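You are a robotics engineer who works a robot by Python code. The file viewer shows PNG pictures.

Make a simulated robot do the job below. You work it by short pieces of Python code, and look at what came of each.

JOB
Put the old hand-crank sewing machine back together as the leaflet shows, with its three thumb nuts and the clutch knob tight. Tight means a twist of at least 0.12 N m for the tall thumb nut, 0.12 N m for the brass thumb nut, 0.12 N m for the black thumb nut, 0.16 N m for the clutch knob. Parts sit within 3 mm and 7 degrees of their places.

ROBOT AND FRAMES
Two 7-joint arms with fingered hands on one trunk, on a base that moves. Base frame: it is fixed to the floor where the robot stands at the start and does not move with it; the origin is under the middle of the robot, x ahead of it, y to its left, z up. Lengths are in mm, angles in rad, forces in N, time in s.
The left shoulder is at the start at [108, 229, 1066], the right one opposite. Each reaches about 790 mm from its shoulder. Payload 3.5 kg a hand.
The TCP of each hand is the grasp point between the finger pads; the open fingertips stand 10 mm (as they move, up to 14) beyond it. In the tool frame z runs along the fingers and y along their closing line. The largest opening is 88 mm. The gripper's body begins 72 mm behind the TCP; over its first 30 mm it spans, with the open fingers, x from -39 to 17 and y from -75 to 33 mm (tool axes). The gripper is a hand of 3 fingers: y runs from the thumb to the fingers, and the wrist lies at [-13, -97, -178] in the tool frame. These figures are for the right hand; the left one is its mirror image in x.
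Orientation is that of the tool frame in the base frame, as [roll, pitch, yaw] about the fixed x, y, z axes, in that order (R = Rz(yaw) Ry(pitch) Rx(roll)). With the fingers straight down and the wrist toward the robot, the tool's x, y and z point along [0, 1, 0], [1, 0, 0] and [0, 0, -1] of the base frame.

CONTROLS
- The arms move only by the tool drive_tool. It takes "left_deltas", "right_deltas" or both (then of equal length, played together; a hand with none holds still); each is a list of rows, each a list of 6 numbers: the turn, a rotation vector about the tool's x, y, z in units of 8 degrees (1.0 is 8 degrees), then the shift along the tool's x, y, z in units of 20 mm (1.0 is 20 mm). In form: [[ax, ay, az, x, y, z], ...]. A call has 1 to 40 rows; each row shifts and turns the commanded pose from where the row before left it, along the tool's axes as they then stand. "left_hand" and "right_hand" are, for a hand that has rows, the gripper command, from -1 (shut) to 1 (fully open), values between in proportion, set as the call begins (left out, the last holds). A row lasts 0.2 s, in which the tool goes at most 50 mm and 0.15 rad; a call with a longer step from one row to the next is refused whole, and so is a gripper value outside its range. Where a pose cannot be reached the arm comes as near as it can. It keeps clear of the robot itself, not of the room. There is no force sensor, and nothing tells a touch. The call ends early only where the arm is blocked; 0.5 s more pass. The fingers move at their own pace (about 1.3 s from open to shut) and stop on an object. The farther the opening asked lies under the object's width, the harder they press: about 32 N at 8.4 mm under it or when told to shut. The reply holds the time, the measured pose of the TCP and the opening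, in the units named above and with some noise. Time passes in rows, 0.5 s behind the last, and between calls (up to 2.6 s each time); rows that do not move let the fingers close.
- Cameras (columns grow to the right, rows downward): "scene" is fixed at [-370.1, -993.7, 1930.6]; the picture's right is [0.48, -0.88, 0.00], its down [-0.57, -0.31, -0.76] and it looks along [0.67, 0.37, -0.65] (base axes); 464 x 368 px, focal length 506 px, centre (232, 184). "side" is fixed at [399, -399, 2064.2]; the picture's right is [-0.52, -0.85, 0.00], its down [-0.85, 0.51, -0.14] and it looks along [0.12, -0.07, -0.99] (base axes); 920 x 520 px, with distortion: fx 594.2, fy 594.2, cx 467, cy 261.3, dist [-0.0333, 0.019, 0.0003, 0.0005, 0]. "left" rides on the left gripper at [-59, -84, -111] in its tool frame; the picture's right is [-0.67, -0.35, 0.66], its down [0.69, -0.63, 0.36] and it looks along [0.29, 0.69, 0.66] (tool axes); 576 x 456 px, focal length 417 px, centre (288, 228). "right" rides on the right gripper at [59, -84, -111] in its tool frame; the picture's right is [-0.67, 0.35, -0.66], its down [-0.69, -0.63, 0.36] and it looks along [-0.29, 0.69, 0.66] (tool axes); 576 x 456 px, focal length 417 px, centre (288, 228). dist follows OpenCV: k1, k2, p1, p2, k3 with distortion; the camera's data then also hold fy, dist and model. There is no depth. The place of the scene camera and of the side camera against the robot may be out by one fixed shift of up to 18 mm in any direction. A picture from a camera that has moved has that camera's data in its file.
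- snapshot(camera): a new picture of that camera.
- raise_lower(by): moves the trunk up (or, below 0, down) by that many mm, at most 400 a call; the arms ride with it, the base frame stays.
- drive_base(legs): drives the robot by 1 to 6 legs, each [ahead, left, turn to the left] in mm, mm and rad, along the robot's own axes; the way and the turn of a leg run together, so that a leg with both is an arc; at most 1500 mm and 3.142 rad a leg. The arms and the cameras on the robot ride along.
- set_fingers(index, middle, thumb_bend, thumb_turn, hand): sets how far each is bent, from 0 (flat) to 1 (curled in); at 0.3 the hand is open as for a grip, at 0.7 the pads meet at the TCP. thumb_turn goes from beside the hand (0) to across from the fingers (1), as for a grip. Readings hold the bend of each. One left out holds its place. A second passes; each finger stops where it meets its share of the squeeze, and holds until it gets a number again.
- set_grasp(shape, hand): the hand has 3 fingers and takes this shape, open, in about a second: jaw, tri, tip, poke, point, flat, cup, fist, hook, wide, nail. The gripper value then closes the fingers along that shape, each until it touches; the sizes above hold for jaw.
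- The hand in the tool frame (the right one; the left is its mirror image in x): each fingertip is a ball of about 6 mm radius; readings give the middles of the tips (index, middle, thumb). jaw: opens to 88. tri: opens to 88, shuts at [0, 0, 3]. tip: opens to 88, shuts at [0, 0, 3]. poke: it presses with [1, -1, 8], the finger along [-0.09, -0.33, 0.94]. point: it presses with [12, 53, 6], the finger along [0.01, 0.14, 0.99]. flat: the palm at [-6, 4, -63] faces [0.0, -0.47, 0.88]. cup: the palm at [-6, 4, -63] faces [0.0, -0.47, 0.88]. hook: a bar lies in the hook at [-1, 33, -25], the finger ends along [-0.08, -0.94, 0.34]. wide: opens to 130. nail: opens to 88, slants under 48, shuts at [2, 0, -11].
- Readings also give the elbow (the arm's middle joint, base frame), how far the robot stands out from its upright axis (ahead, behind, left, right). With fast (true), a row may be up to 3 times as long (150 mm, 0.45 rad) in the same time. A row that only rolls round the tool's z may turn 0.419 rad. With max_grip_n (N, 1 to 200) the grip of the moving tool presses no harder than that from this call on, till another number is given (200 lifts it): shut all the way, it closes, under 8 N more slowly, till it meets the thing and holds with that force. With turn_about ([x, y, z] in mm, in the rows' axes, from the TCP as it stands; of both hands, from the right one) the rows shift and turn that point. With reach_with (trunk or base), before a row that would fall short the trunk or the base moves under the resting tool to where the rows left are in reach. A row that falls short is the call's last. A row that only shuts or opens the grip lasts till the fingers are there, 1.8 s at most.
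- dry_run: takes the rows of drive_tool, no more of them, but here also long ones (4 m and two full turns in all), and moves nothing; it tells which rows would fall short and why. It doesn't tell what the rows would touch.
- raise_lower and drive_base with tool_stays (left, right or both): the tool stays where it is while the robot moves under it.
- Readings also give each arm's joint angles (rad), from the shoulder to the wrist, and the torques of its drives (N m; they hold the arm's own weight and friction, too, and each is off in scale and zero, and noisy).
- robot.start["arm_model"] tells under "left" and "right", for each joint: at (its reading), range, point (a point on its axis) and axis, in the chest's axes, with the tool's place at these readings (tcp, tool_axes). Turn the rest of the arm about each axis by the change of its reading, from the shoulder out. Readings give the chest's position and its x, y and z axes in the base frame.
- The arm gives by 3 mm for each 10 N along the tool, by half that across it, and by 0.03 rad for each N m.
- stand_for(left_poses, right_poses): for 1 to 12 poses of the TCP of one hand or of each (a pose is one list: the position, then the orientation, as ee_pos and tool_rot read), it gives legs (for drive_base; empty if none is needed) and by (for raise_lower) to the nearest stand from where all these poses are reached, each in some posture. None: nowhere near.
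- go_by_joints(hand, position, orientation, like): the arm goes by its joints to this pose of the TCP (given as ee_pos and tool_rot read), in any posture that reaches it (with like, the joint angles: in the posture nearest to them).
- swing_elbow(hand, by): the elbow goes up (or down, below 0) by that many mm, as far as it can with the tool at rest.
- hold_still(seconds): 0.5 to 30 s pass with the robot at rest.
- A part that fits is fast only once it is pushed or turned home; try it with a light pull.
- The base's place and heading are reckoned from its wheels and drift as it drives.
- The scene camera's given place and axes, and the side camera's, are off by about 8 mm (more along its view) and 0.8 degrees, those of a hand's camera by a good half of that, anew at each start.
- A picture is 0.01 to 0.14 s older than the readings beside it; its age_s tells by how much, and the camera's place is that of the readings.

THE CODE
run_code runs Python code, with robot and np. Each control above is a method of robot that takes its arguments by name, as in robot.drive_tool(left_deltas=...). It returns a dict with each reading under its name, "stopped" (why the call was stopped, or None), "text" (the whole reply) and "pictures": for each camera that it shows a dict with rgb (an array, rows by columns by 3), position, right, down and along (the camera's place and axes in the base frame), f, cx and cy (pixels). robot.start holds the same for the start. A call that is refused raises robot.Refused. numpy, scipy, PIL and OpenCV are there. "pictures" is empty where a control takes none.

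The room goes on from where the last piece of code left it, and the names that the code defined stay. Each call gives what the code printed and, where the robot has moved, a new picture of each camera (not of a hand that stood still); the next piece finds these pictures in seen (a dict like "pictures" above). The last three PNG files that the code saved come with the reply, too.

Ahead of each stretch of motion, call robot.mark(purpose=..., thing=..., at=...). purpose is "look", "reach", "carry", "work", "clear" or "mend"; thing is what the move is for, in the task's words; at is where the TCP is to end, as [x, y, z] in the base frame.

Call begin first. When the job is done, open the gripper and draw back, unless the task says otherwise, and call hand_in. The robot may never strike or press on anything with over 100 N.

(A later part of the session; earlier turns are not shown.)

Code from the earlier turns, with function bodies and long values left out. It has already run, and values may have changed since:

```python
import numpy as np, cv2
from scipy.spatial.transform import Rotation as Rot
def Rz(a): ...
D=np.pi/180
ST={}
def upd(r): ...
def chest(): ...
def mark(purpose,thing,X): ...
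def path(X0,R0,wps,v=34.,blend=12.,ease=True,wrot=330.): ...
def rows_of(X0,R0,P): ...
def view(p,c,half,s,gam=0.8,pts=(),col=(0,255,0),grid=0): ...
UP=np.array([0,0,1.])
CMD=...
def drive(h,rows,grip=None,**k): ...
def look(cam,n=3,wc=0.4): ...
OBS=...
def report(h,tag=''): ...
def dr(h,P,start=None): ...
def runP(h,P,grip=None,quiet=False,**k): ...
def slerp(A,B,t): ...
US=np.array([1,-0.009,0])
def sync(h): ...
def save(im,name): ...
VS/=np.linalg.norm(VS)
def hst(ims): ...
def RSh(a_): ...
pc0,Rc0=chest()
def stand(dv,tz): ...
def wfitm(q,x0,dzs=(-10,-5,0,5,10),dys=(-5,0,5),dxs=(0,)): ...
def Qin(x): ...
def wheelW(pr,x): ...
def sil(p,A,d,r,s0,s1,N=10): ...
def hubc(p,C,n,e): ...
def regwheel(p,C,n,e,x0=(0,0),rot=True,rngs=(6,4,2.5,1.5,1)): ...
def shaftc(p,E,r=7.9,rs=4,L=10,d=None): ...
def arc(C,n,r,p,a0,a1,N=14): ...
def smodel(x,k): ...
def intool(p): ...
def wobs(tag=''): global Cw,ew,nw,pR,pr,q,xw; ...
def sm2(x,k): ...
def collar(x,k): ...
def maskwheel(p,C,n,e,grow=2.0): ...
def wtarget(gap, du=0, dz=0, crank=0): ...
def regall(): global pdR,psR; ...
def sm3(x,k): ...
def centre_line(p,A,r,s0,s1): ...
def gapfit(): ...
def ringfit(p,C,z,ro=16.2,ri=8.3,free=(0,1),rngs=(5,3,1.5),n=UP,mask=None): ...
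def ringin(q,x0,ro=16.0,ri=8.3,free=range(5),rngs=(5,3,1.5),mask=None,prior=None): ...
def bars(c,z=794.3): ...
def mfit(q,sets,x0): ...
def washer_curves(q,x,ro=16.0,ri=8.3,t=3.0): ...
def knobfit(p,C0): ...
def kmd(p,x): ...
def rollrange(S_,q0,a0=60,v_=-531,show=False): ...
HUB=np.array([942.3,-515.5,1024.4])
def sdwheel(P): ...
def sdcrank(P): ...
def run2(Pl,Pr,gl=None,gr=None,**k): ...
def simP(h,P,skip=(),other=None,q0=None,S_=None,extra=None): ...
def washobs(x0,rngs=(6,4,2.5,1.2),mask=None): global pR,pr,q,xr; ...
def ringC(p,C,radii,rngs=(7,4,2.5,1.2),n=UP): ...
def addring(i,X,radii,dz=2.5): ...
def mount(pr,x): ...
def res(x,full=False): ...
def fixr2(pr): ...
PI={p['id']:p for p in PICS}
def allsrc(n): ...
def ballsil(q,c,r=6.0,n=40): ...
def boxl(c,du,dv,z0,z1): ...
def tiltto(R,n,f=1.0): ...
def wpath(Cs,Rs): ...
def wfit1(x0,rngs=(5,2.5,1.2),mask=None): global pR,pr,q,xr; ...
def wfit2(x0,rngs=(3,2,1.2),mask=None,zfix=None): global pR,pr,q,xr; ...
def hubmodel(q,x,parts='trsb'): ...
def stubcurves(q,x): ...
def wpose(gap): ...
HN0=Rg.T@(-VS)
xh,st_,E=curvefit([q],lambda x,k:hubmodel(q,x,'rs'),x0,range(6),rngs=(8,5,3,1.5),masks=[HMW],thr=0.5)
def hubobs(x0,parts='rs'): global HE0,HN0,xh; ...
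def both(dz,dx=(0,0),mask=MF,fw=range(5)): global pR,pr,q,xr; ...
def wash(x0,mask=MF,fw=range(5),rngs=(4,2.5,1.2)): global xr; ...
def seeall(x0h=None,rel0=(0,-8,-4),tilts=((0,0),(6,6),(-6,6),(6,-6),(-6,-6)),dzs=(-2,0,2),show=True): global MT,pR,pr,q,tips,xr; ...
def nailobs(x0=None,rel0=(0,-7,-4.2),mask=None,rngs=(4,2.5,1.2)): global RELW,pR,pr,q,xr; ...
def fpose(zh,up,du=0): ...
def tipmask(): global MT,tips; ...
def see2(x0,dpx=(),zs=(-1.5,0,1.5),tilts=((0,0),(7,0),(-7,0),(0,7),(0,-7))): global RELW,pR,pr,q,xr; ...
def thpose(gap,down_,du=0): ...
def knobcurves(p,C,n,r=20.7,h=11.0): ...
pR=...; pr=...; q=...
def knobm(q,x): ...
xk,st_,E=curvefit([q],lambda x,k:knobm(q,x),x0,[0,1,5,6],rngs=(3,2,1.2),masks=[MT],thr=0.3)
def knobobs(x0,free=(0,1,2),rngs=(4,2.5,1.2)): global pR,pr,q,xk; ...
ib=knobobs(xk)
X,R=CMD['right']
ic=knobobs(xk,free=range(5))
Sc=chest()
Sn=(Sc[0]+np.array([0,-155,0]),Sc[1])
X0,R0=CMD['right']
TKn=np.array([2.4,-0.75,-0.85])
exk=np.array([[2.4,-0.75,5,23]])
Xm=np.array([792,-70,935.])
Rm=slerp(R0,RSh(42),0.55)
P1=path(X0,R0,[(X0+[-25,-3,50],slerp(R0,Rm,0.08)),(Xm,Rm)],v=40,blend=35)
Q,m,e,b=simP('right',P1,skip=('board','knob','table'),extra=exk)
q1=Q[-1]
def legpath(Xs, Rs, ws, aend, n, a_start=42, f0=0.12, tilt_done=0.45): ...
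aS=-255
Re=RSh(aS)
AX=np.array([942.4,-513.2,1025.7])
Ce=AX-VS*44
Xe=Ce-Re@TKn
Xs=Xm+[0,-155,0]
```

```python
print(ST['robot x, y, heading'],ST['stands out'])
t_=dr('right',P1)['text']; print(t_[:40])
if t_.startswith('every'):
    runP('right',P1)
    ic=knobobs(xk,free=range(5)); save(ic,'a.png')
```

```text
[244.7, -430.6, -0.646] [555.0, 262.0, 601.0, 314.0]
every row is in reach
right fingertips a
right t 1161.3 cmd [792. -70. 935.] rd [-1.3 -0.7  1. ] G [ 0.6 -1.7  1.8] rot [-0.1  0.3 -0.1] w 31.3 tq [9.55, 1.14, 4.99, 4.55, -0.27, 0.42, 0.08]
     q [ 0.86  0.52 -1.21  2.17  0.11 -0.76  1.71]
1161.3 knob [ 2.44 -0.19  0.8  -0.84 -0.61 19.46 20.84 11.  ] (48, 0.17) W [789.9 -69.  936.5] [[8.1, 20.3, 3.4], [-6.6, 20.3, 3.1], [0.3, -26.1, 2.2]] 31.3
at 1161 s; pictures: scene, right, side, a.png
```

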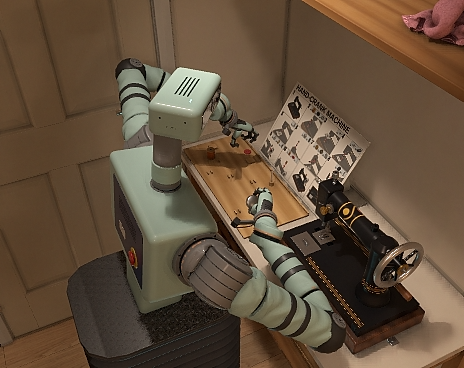

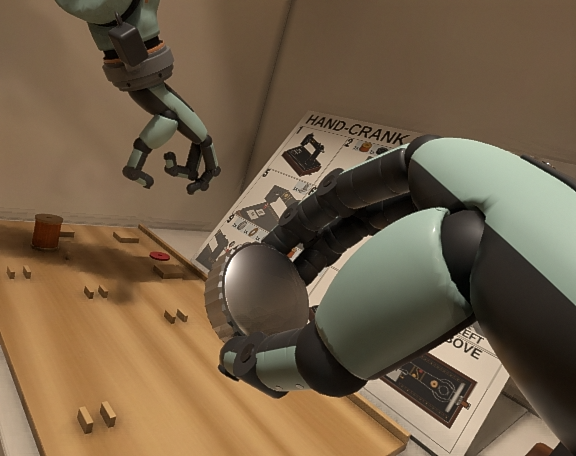

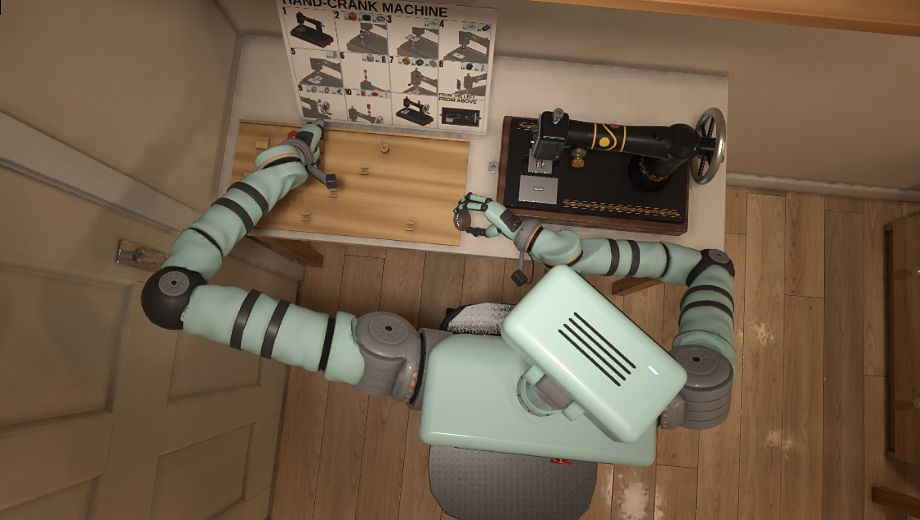

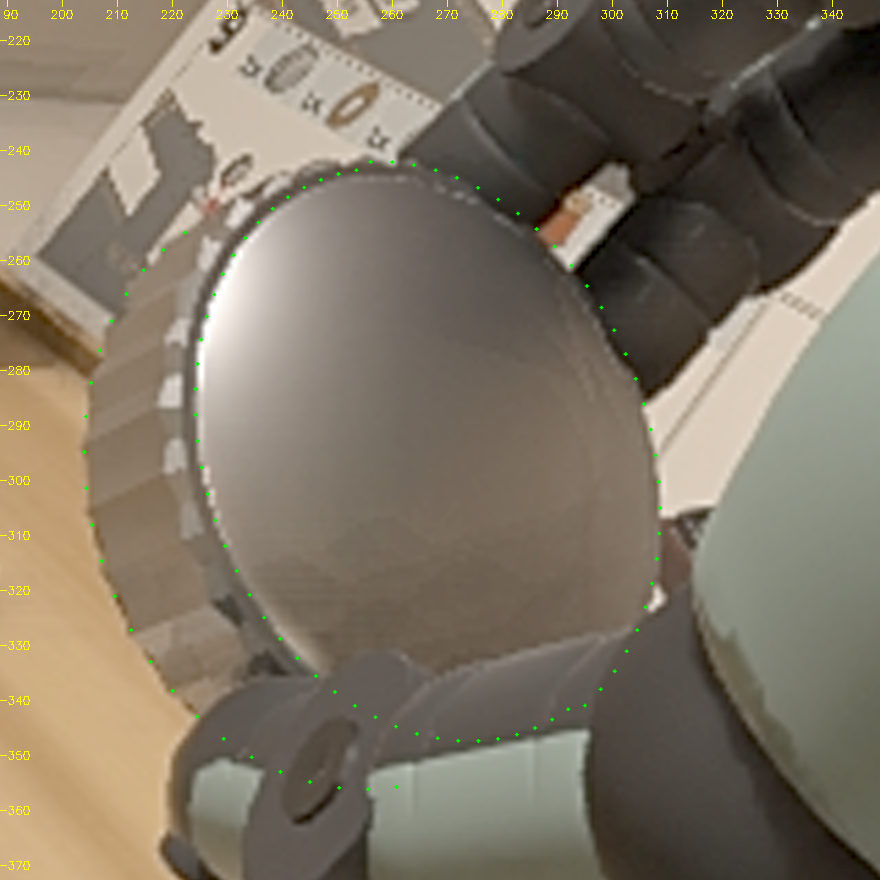

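```python
def shift_px(pa,pb,box):
    x0,y0,x1,y1=box; f_=lambda p:cv2.GaussianBlur(np.sqrt(p['rgb'].astype(np.float32).mean(2)),(0,0),0.8)
    a_,b_=f_(pa),f_(pb); Wm=np.array([[1,0,x0],[0,1,y0]],np.float32)
    cc,Wm=cv2.findTransformECC(a_[y0:y1,x0:x1],b_,Wm,cv2.MOTION_TRANSLATION,(3,60,1e-5),None,1); return (Wm[:,2]-[x0,y0]).round(2),round(cc,3)
pa=pr; x_a=xk.copy()
upd(robot.hold_still(seconds=1.0))
ic=knobobs(xk,free=range(5))
print(shift_px(pa,pr,(207,280,240,330)),shift_px(pa,pr,(222,345,270,375)),shift_px(pa,pr,(270,205,305,240)))
```

```text
1162.3 knob [ 2.39 -0.61  0.67  0.23 -1.52 19.46 20.84 11.  ] (50, 0.17) W [789.6 -69.4 936.4] [[8.6, 20.6, 3.2], [-6.7, 19.1, 3.7], [-0.4, -26.4, 3.5]] 31.6
(array([-0.29, -0.42]), 0.991) (array([-0.66, -0.46]), 0.997) (array([0.43, 0.46]), 0.999)
at 1162 s; pictures: scene, side
```

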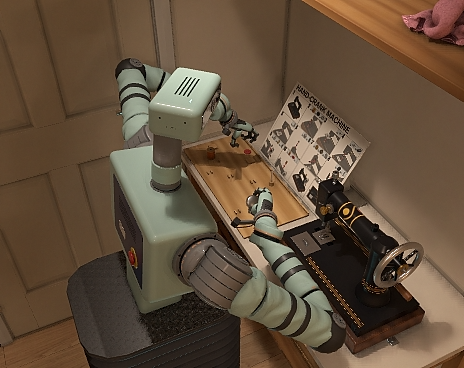

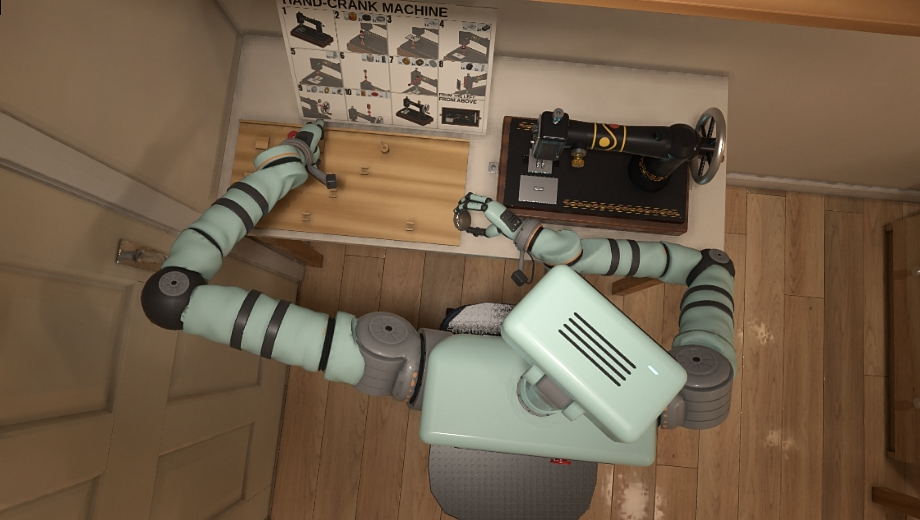

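```python
ids=[i for i in range(len(PI)-12,len(PI)) if PI[i]['cam']=='right' and PI[i]['st']['clock']>1157]
print([(i,PI[i]['st']['clock']) for i in ids])
a_,b_=pa['rgb'].astype(float).mean(2),pr['rgb'].astype(float).mean(2)
im=dict(pr); im['rgb']=np.dstack([a_,b_,b_]).astype(np.uint8)
df=dict(pr); df['rgb']=np.clip(128+4*(b_-a_),0,255).astype(np.uint8)[...,None].repeat(3,2)
save(hst([view(im,(270,290),(80,90),6,gam=0.6),view(df,(270,290),(80,90),6,gam=1)]),'a.png')
```

```text
[]
at 1162 s; pictures: a.png
```

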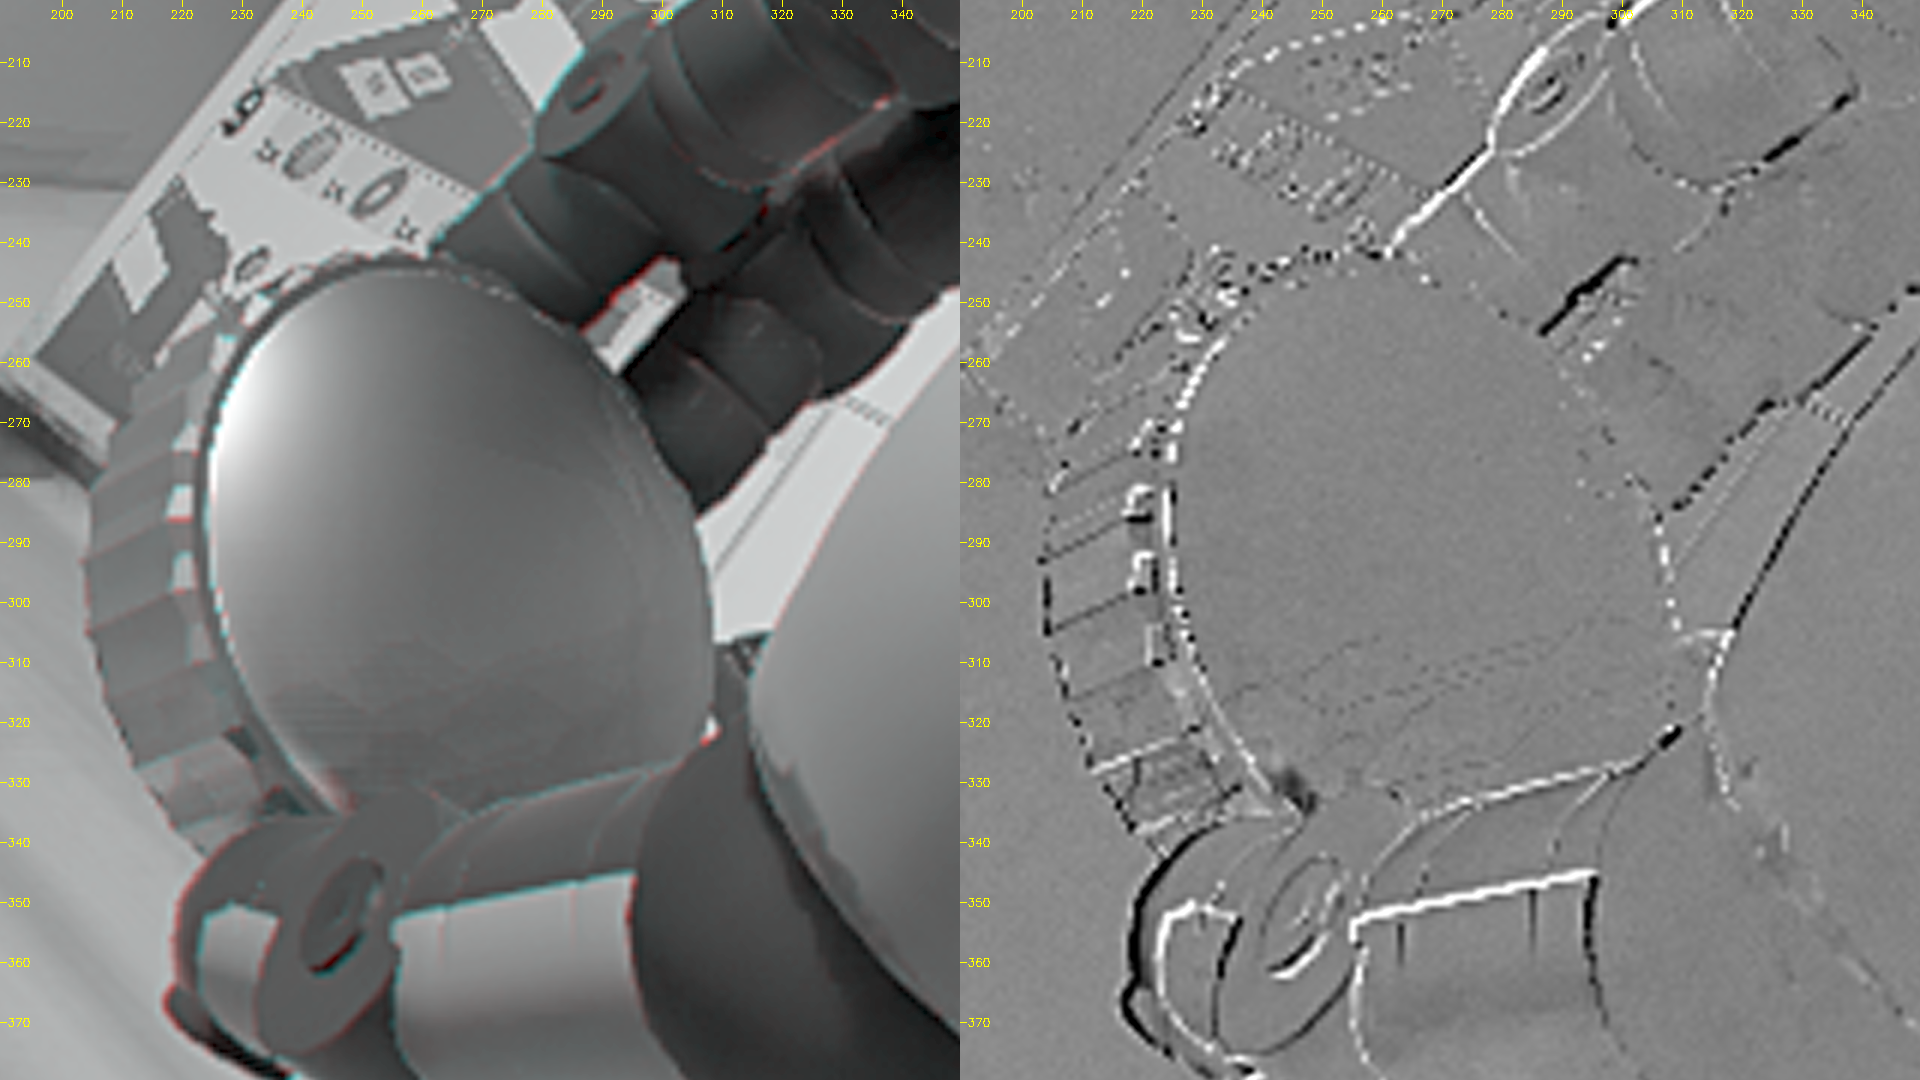

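```python
pa=pr
ps0=look('side')
r_=robot.drive_base(legs=[[2.0,-155,0]]); upd(r_); print(r_['stopped'],ST['clock'],ST['robot x, y, heading'])
print(sync('right'),sync('left')); print(chest()[0]); report('right'); report('left')
ic=knobobs(xk,free=range(5)); save(ic,'a.png')
print(shift_px(pa,pr,(207,280,240,330)),shift_px(pa,pr,(222,345,270,375)),shift_px(pa,pr,(270,205,305,240)))
```

```text
None 1164.1 [151.2, -553.9, -0.648]
(array([  -0.6, -155.7,    1. ]), array([-0. ,  0.2, -0.2])) (array([  -0.6, -156.9,    0.2]), array([-0. , -0. ,  0.1]))
[ 463.   -360.03 1152.5 ]
right t 1164.1 cmd [ 791.4 -225.7  936. ] rd [-1.3 -2.5 -0.2] G [ 0.5 -2.1  1.3] rot [-0.  0. -0.] w 31.7 tq [9.55, 0.26, 4.55, 4.06, -0.25, 0.36, 0.08]
left t 1164.1 cmd [914.4  78.1 900.2] rd [ 0.2 -2.   0.4] G [ 0.1 -0.6  0.6] rot [ 0.1  0.  -0. ] w 40.3 F [ 1.9 -0.3 -1.3] t567 [0.1  0.   0.02]
1164.1 knob [ 2.64 -0.77  0.44 -0.24 -1.36 19.46 20.84 11.  ] (50, 0.15) W [ 788.7 -225.8  937. ] [[7.1, 20.8, 2.3], [-6.7, 19.1, 3.7], [0.3, -26.3, 2.8]] 31.7
(array([-0.53, -0.95]), 0.954) (array([-1.05, -0.47]), 0.983) (array([ 0.31, -0.18]), 0.943)
at 1164 s; pictures: scene, right, left, side, a.png
```

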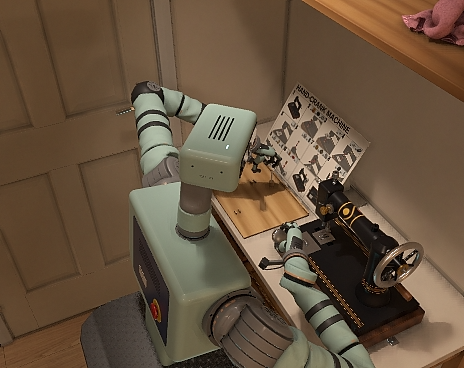

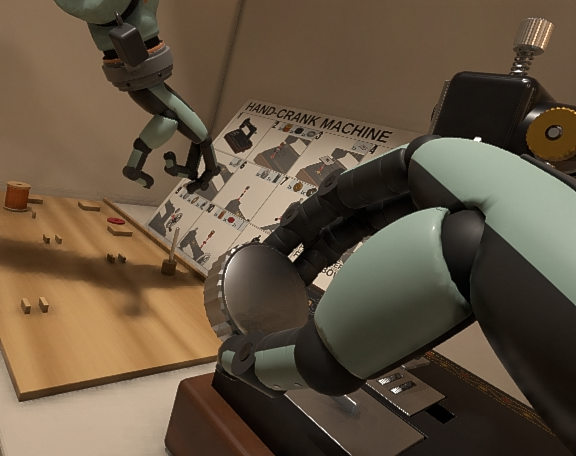

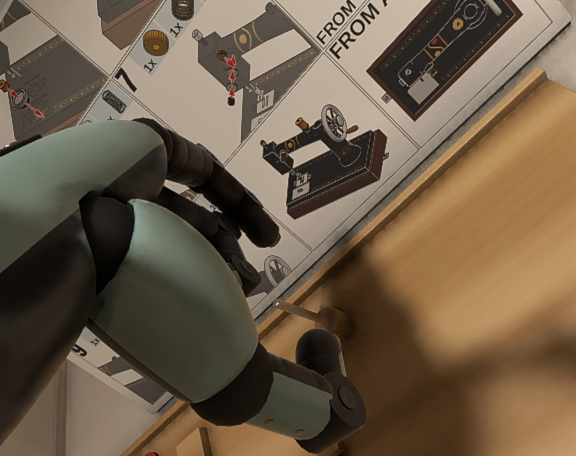

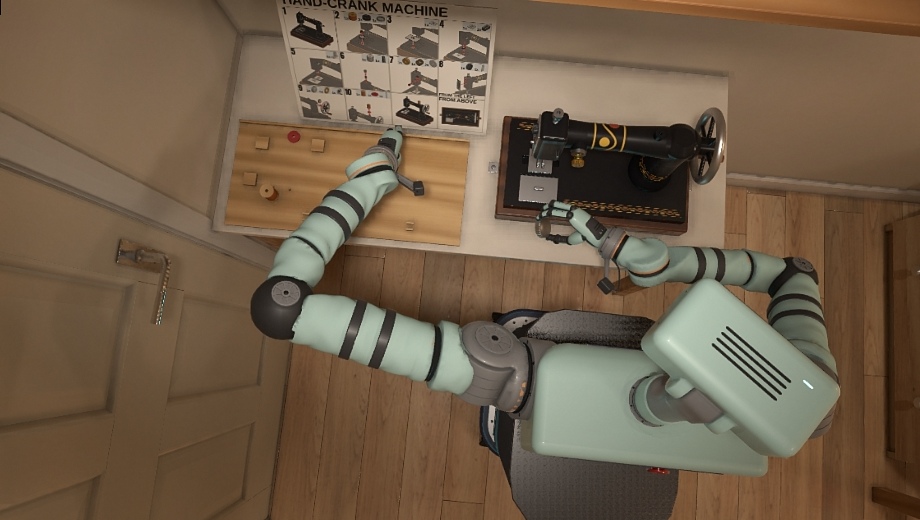

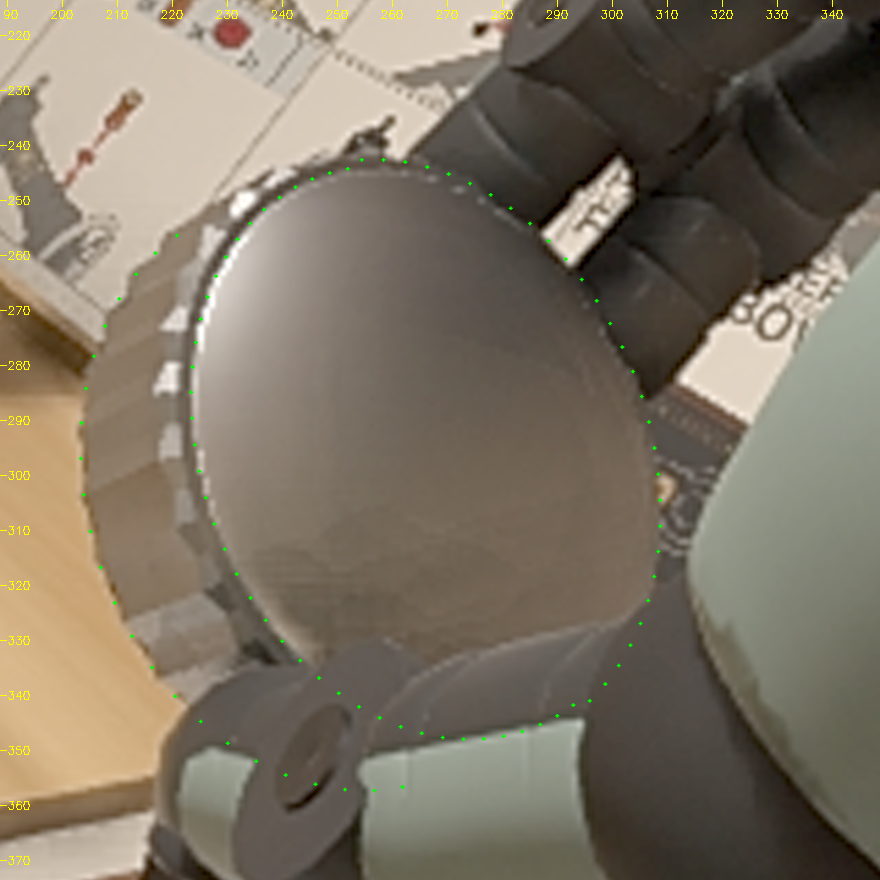

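```python
Xs,Rs=CMD['right']; TKn=np.array([2.6,-0.75,0.3])
aS=-255; Re=RSh(aS); Ce=AX-VS*44; Xe=Ce-Re@TKn
P2=legpath(Xs,Rs,[(790,-520,1000),(860,-615,1025),Xe-VS*30-US*10,Xe],aS,27,f0=0.28)
Q,m,e,b=simP('right',P2,skip=('knob','board'),extra=np.array([[2.4,-0.75,3,21]]))
t_=dr('right',P2)['text']; print(t_[:200])
print(len(P2),np.abs(np.diff(Q,axis=0)).max(1).round(2))
```

```text
right rows 27 err 0.1 dq 0.42 m 0.27 q [ 0.33  0.65  0.08  1.91 -1.81  1.09 -2.43] 
    clear [(0.2, 'shaft', 20, 26), (26.2, 'wheel', 20, 26), (33.5, 'pillar', 20, 26), (33.7, 'crank', 20, 26)] 
every row is in reach
right fingertips at the last pose, as now bent (base frame): [[455.0, -1015.0, 1024.0], [451.0, -1012.0, 1011.0], [418.0, -987.0, 1030.0]]
27 [0.08 0.12 0.13 0.14 0.14 0.14 0.14 0.42 0.37 0.33 0.3  0.27 0.27 0.28 0.27 0.25 0.22 0.19 0.16 0.14 0.15 0.16 0.17 0.2  0.17 0.1 ]
at 1164 s; pictures: scene, side
```

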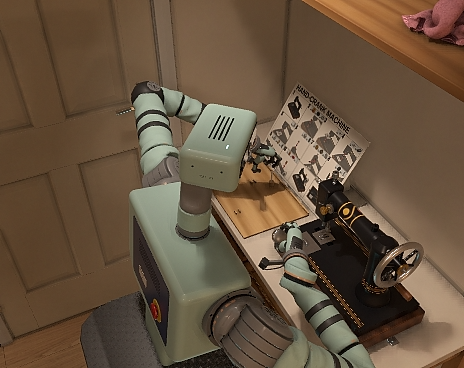

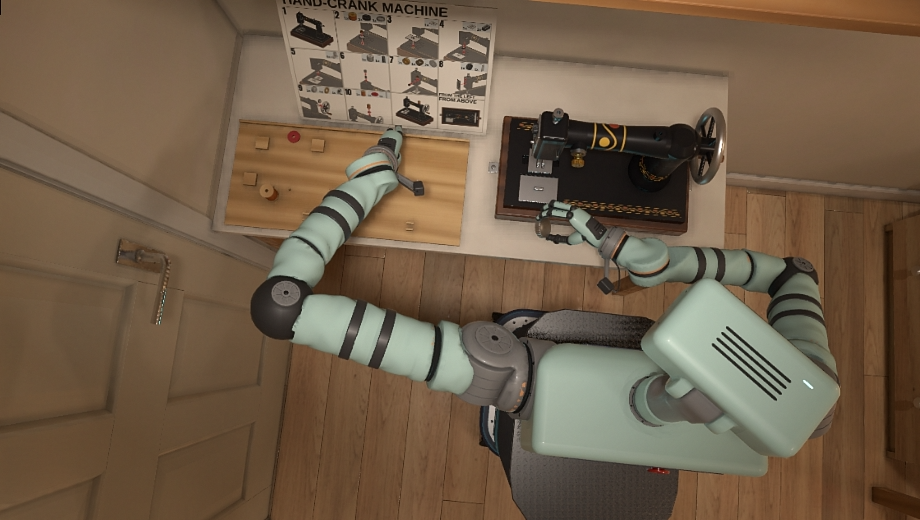

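```python
n_=len(P2); aa=np.r_[np.zeros(6),[4,8,12],np.full(14,16.0),[14,11,8,4]]; aa*= (42-aS)/aa.sum(); cum=np.cumsum(aa)
w_=np.minimum(np.minimum(np.arange(n_)+1,np.arange(n_)[::-1]+1)/3.0,1); s_=np.cumsum(w_)/w_.sum()
P2=[(P2[i][0],slerp(Rs,RSh(42),min(1,s_[i]/0.45))@Rz(-cum[i]*D)) for i in range(n_)]
Q,m,e,b=simP('right',P2,skip=('knob','board','shaft'),extra=np.array([[2.4,-0.75,3,21]])); print(np.abs(np.diff(Q,axis=0)).max(1).round(2))
if m>0.2 and e<1 and min(c[0] for c in b.values())>18:
    runP('right',P2,fast=True)
    print(ST['stopped'])
    ic=knobobs(xk,free=range(5))
    HMK=np.zeros((456,576),np.uint8)
    cv2.fillPoly(HMK,[np.array([(200,275),(215,250),(255,236),(275,218),(330,165),(410,130),(576,130),(576,456),(470,456),(440,350),(350,400),(270,398),(214,378),(212,345),(200,320)])],1); HMW=HMK>0
    hubobs(np.r_[pR['Rg'].T@(AX-UP*0.35-pR['Xg']),0.3,0,-2.7])
    save(hst([view(q,(180,300),(180,150),3,gam=0.6,pts=[np.concatenate(hubmodel(q,xh)),np.concatenate(stubcurves(q,xh))]),ic]),'a.png')
```

```text
right rows 27 err 0.2 dq 0.35 m 0.27 q [ 0.33  0.67  0.07  1.91 -1.79  1.07 -2.43] 
    clear [(26.2, 'wheel', 20, 26), (33.5, 'pillar', 20, 26), (33.7, 'crank', 20, 26)] 
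[0.08 0.12 0.13 0.14 0.14 0.22 0.29 0.33 0.35 0.31 0.31 0.28 0.27 0.27 0.25 0.23 0.2  0.18 0.16 0.14 0.15 0.16 0.16 0.15 0.13 0.07]
right t 1170.4 cmd [ 942.1 -557.5 1023. ] rd [-0.5 -0.9  0.6] G [ 1.6 -1.5  1.3] rot [-0.   0.   0.1] w 31.5 tq [7.68, 7.75, 4.51, 4.59, 0.47, -0.24, 0.08]
     q [ 0.32  0.7   0.05  1.93 -1.76  1.03 -2.41]
None
1170.4 knob [ 2.74  0.14  1.62 -1.38 -1.61 19.46 20.84 11.  ] (50, 0.14) W [ 943.2 -556.6 1026.2] [[7.1, 20.8, 2.3], [-8.8, 18.5, 2.4], [0.2, -25.6, 3.1]] 31.5
hub [ 1.48  0.01 44.45  0.12 -0.05 -2.43] (134, 0.27) W [ 943.1 -513.8 1025. ]
at 1170 s; pictures: scene, right, side, a.png
```

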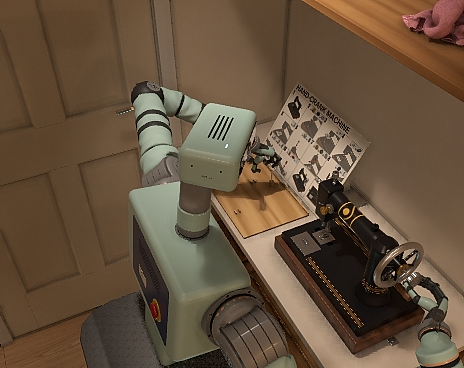

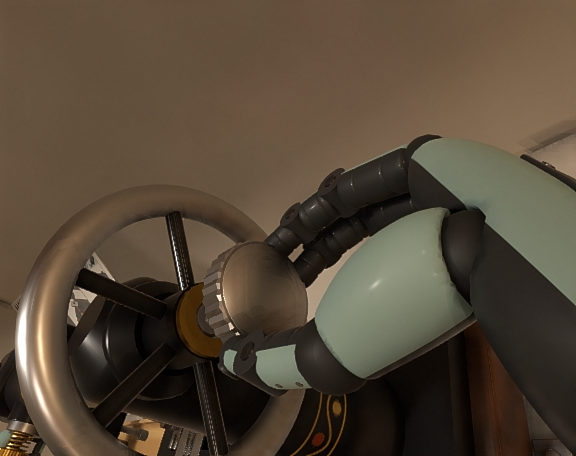

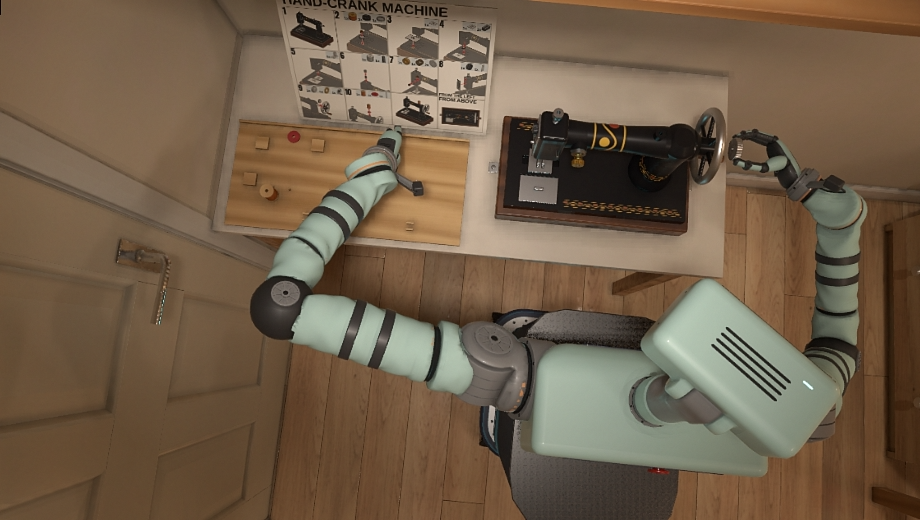

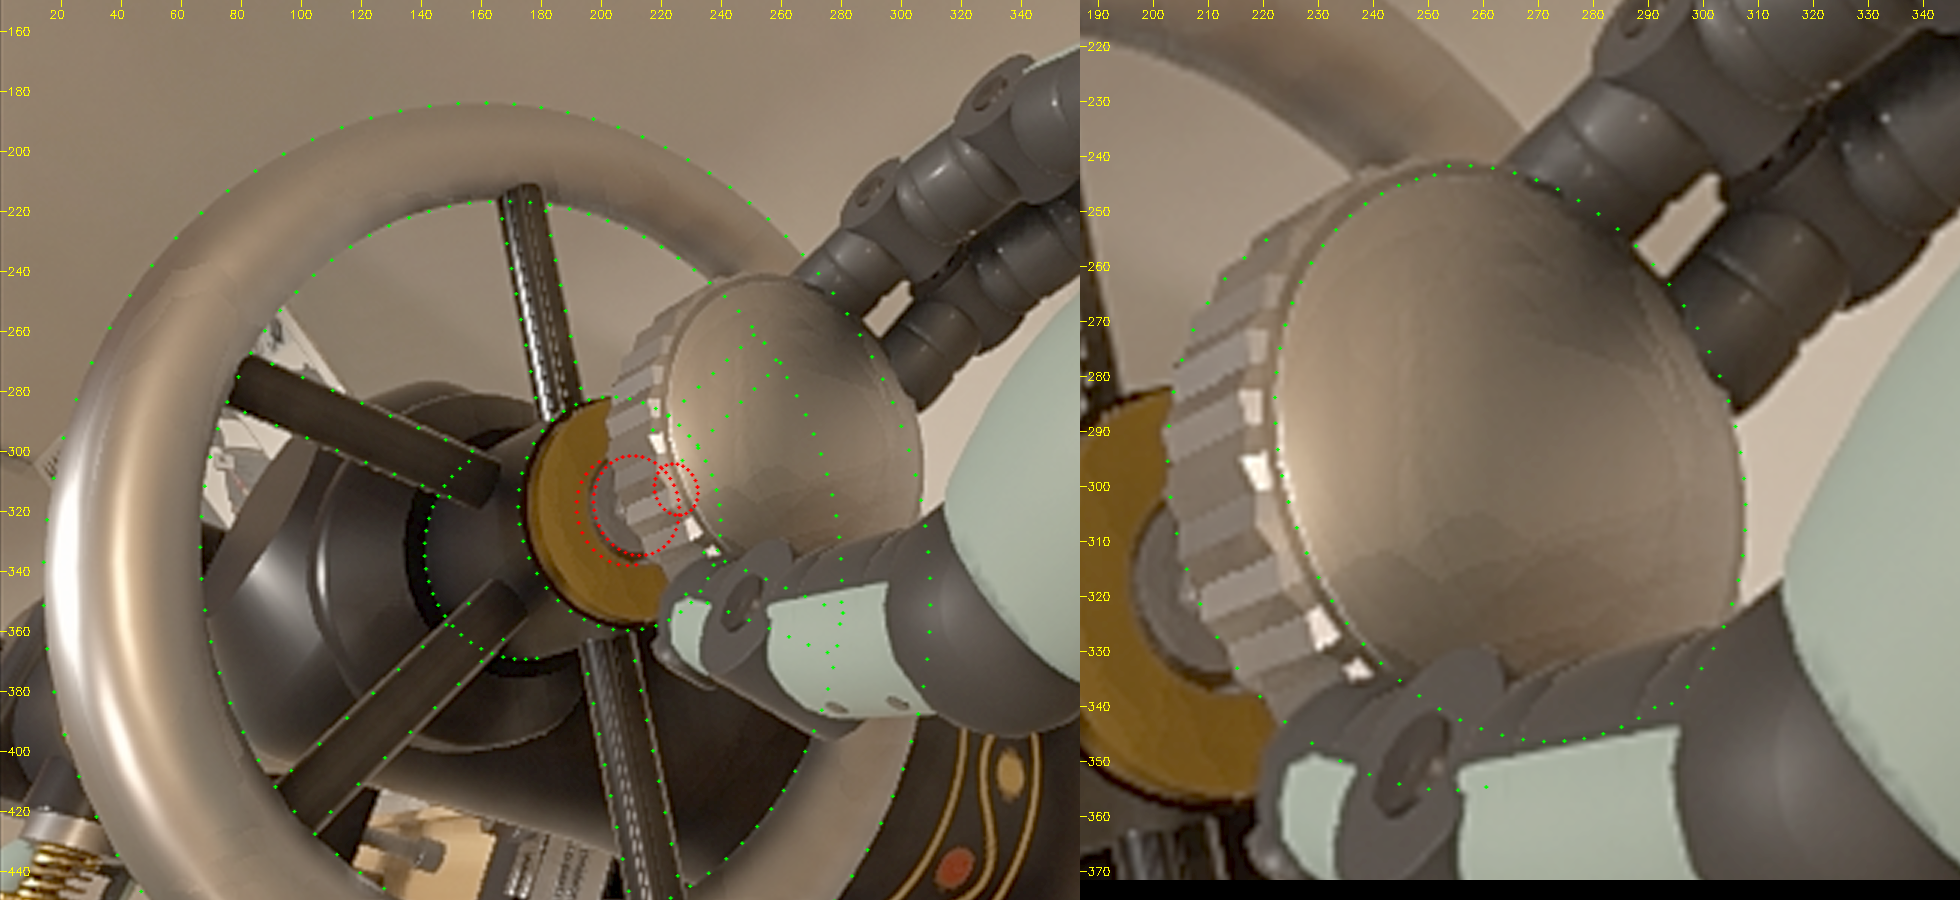

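```python
def kfront():
    f=Rot.from_rotvec(np.array([xk[3],xk[4],0])*D).as_matrix()@np.array([0,0,1.]); return xk[:3]+11*f,f
def kerr():
    Cf,f=kfront(); nH=Rot.from_rotvec(xh[3:]*D).as_matrix()@HN0; A=xh[:3]+pR['Rg'].T@UP*0.35
    gap=(Cf-A)@nH; e=A+nH*gap-Cf; rot=np.cross(f,-nH)/D
    print('   front gap to hub %.1f'%gap,'lateral',e.round(2),'tilt corr',rot.round(1)); return gap,e,rot,Cf,nH
gap,e,rot,Cf,nH=kerr()
X,R=CMD['right']; dR=Rot.from_rotvec(rot*0.8*D).as_matrix()
def kpose(adv,f=1.0):
    Rn=R@Rot.from_rotvec(rot*0.8*f*D).as_matrix(); return X+R@(Cf+e*f-nH*adv)-Rn@Cf,Rn
runP('right',[kpose(5,0.6),kpose(11.5),kpose(gap-16)])
ic=knobobs(xk,free=range(5)); hubobs(xh-np.r_[e[:2],gap-16,0,0,0]); gap,e,rot,Cf,nH=kerr()
save(hst([view(q,(200,300),(180,150),3,gam=0.6,pts=[np.concatenate(hubmodel(q,xh)),np.concatenate(stubcurves(q,xh))]),ic]),'a.png')
```

```text
front gap to hub 31.8 lateral [-0.62 -0.46 -0.  ] tilt corr [1.4 1.6 0. ]
right t 1171.3 cmd [ 941.7 -541.6 1022.2] rd [-0.1 -0.3 -0.6] G [0.4 0.1 0.8] rot [-0.  -0.  -0.1] w 31.5 tq [8.27, 6.71, 4.09, 4.35, 0.42, -0.33, 0.01]
     q [ 0.33  0.67  0.02  1.94 -1.77  1.01 -2.38]
1171.3 knob [ 2.92 -0.33  1.12 -1.1  -1.22 19.46 20.84 11.  ] (44, 0.14) W [ 942.3 -540.6 1025.2] [[7.1, 20.8, 2.3], [-8.8, 18.5, 2.4], [0.2, -25.6, 3.1]] 31.5
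hub [ 2.55  1.17 27.76  0.16 -0.17 -2.45] (141, 0.3) W [ 943.5 -514.  1025.1]
   front gap to hub 15.7 lateral [ 0.58  0.93 -0.  ] tilt corr [ 0.1 -0.2  0. ]
at 1171 s; pictures: scene, right, side, a.png
```

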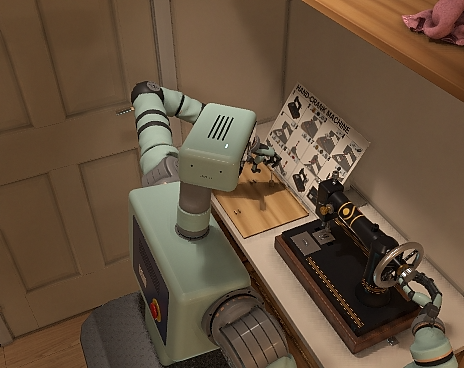

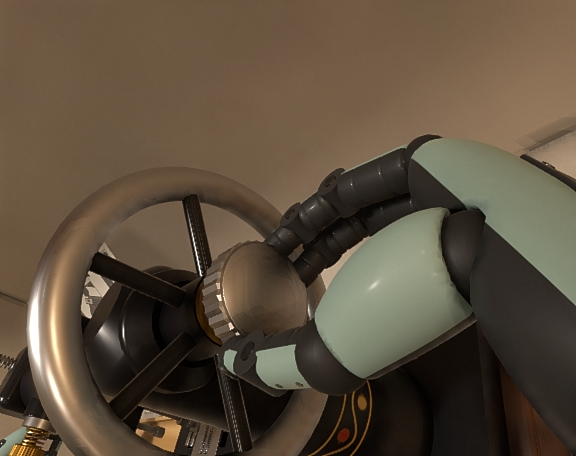

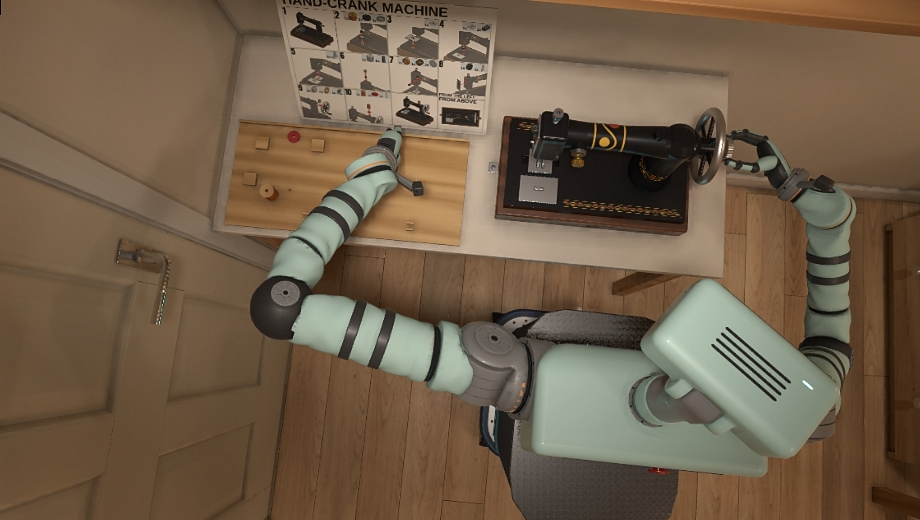

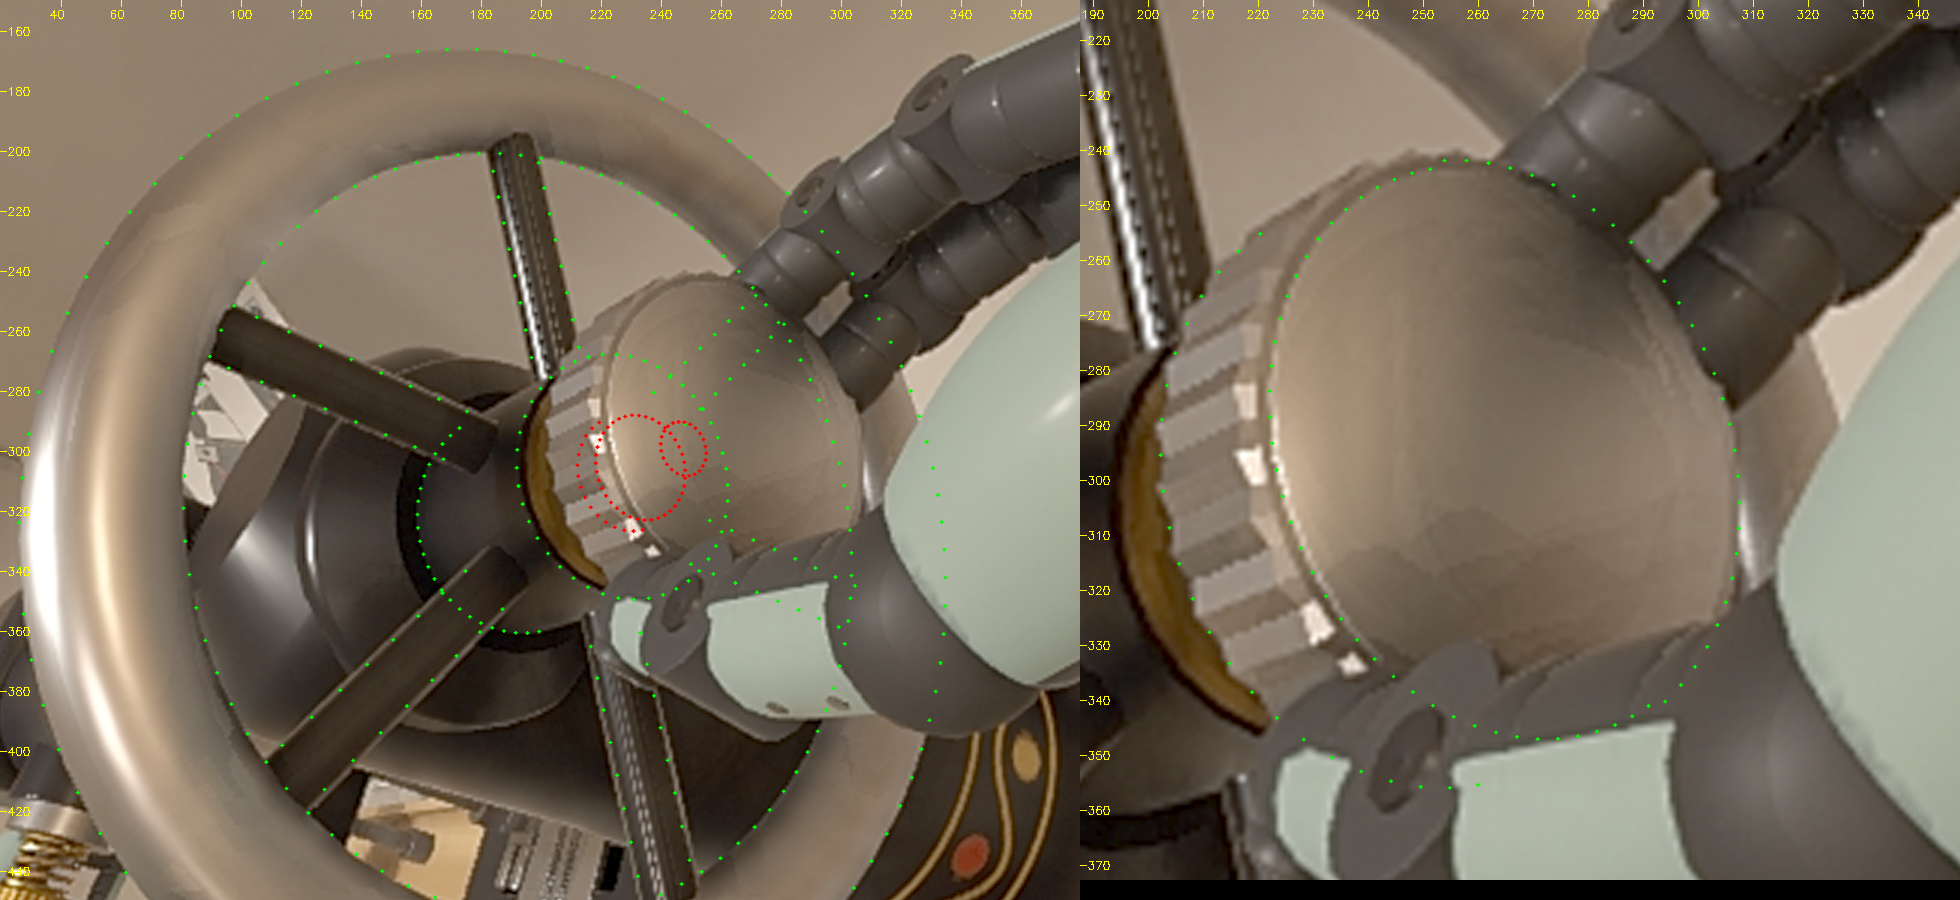

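```python
X,R=CMD['right']; e_=e*0.8
runP('right',[(X+R@(e_*f_-nH*a_),R) for f_,a_ in((0.8,1.2),(1,2.6),(1,4.1),(1,5.6),(1,7.1),(1,8.4))])
ic=knobobs(xk,free=range(5)); hubobs(xh-np.r_[e_[:2],7.5,0,0,0]); gap,e,rot,Cf,nH=kerr()
save(hst([view(q,(200,300),(180,150),3,gam=0.6,pts=[np.concatenate(hubmodel(q,xh)),np.concatenate(stubcurves(q,xh))]),ic]),'a.png')
```

```text
right t 1172.7 cmd [ 942.6 -533.2 1022.4] rd [-1.1 -2.9  0.7] G [-0.1 -4.   1.3] rot [ 0.   0.  -0.3] w 31.6 tq [8.38, 4.82, 1.65, 6.09, 0.81, 0.21, -0.05]
     q [ 0.33  0.67  0.01  1.95 -1.79  0.99 -2.36]
1172.7 knob [ 2.92 -0.76 -0.97 -7.62  1.53 19.46 20.84 11.  ] (40, 0.17) W [ 942.3 -536.3 1026. ] [[7.1, 20.8, 2.3], [-8.8, 18.5, 2.4], [-1.2, -25.0, 2.6]] 31.6
hub [ 1.97  0.34 22.77  0.29 -0.16 -2.35] (142, 0.29) W [ 943.1 -512.6 1025.5]
   front gap to hub 12.9 lateral [-0.58 -0.62 -0.01] tilt corr [ 6.8 -3.   0.2]
at 1173 s; pictures: scene, right, side, a.png
```

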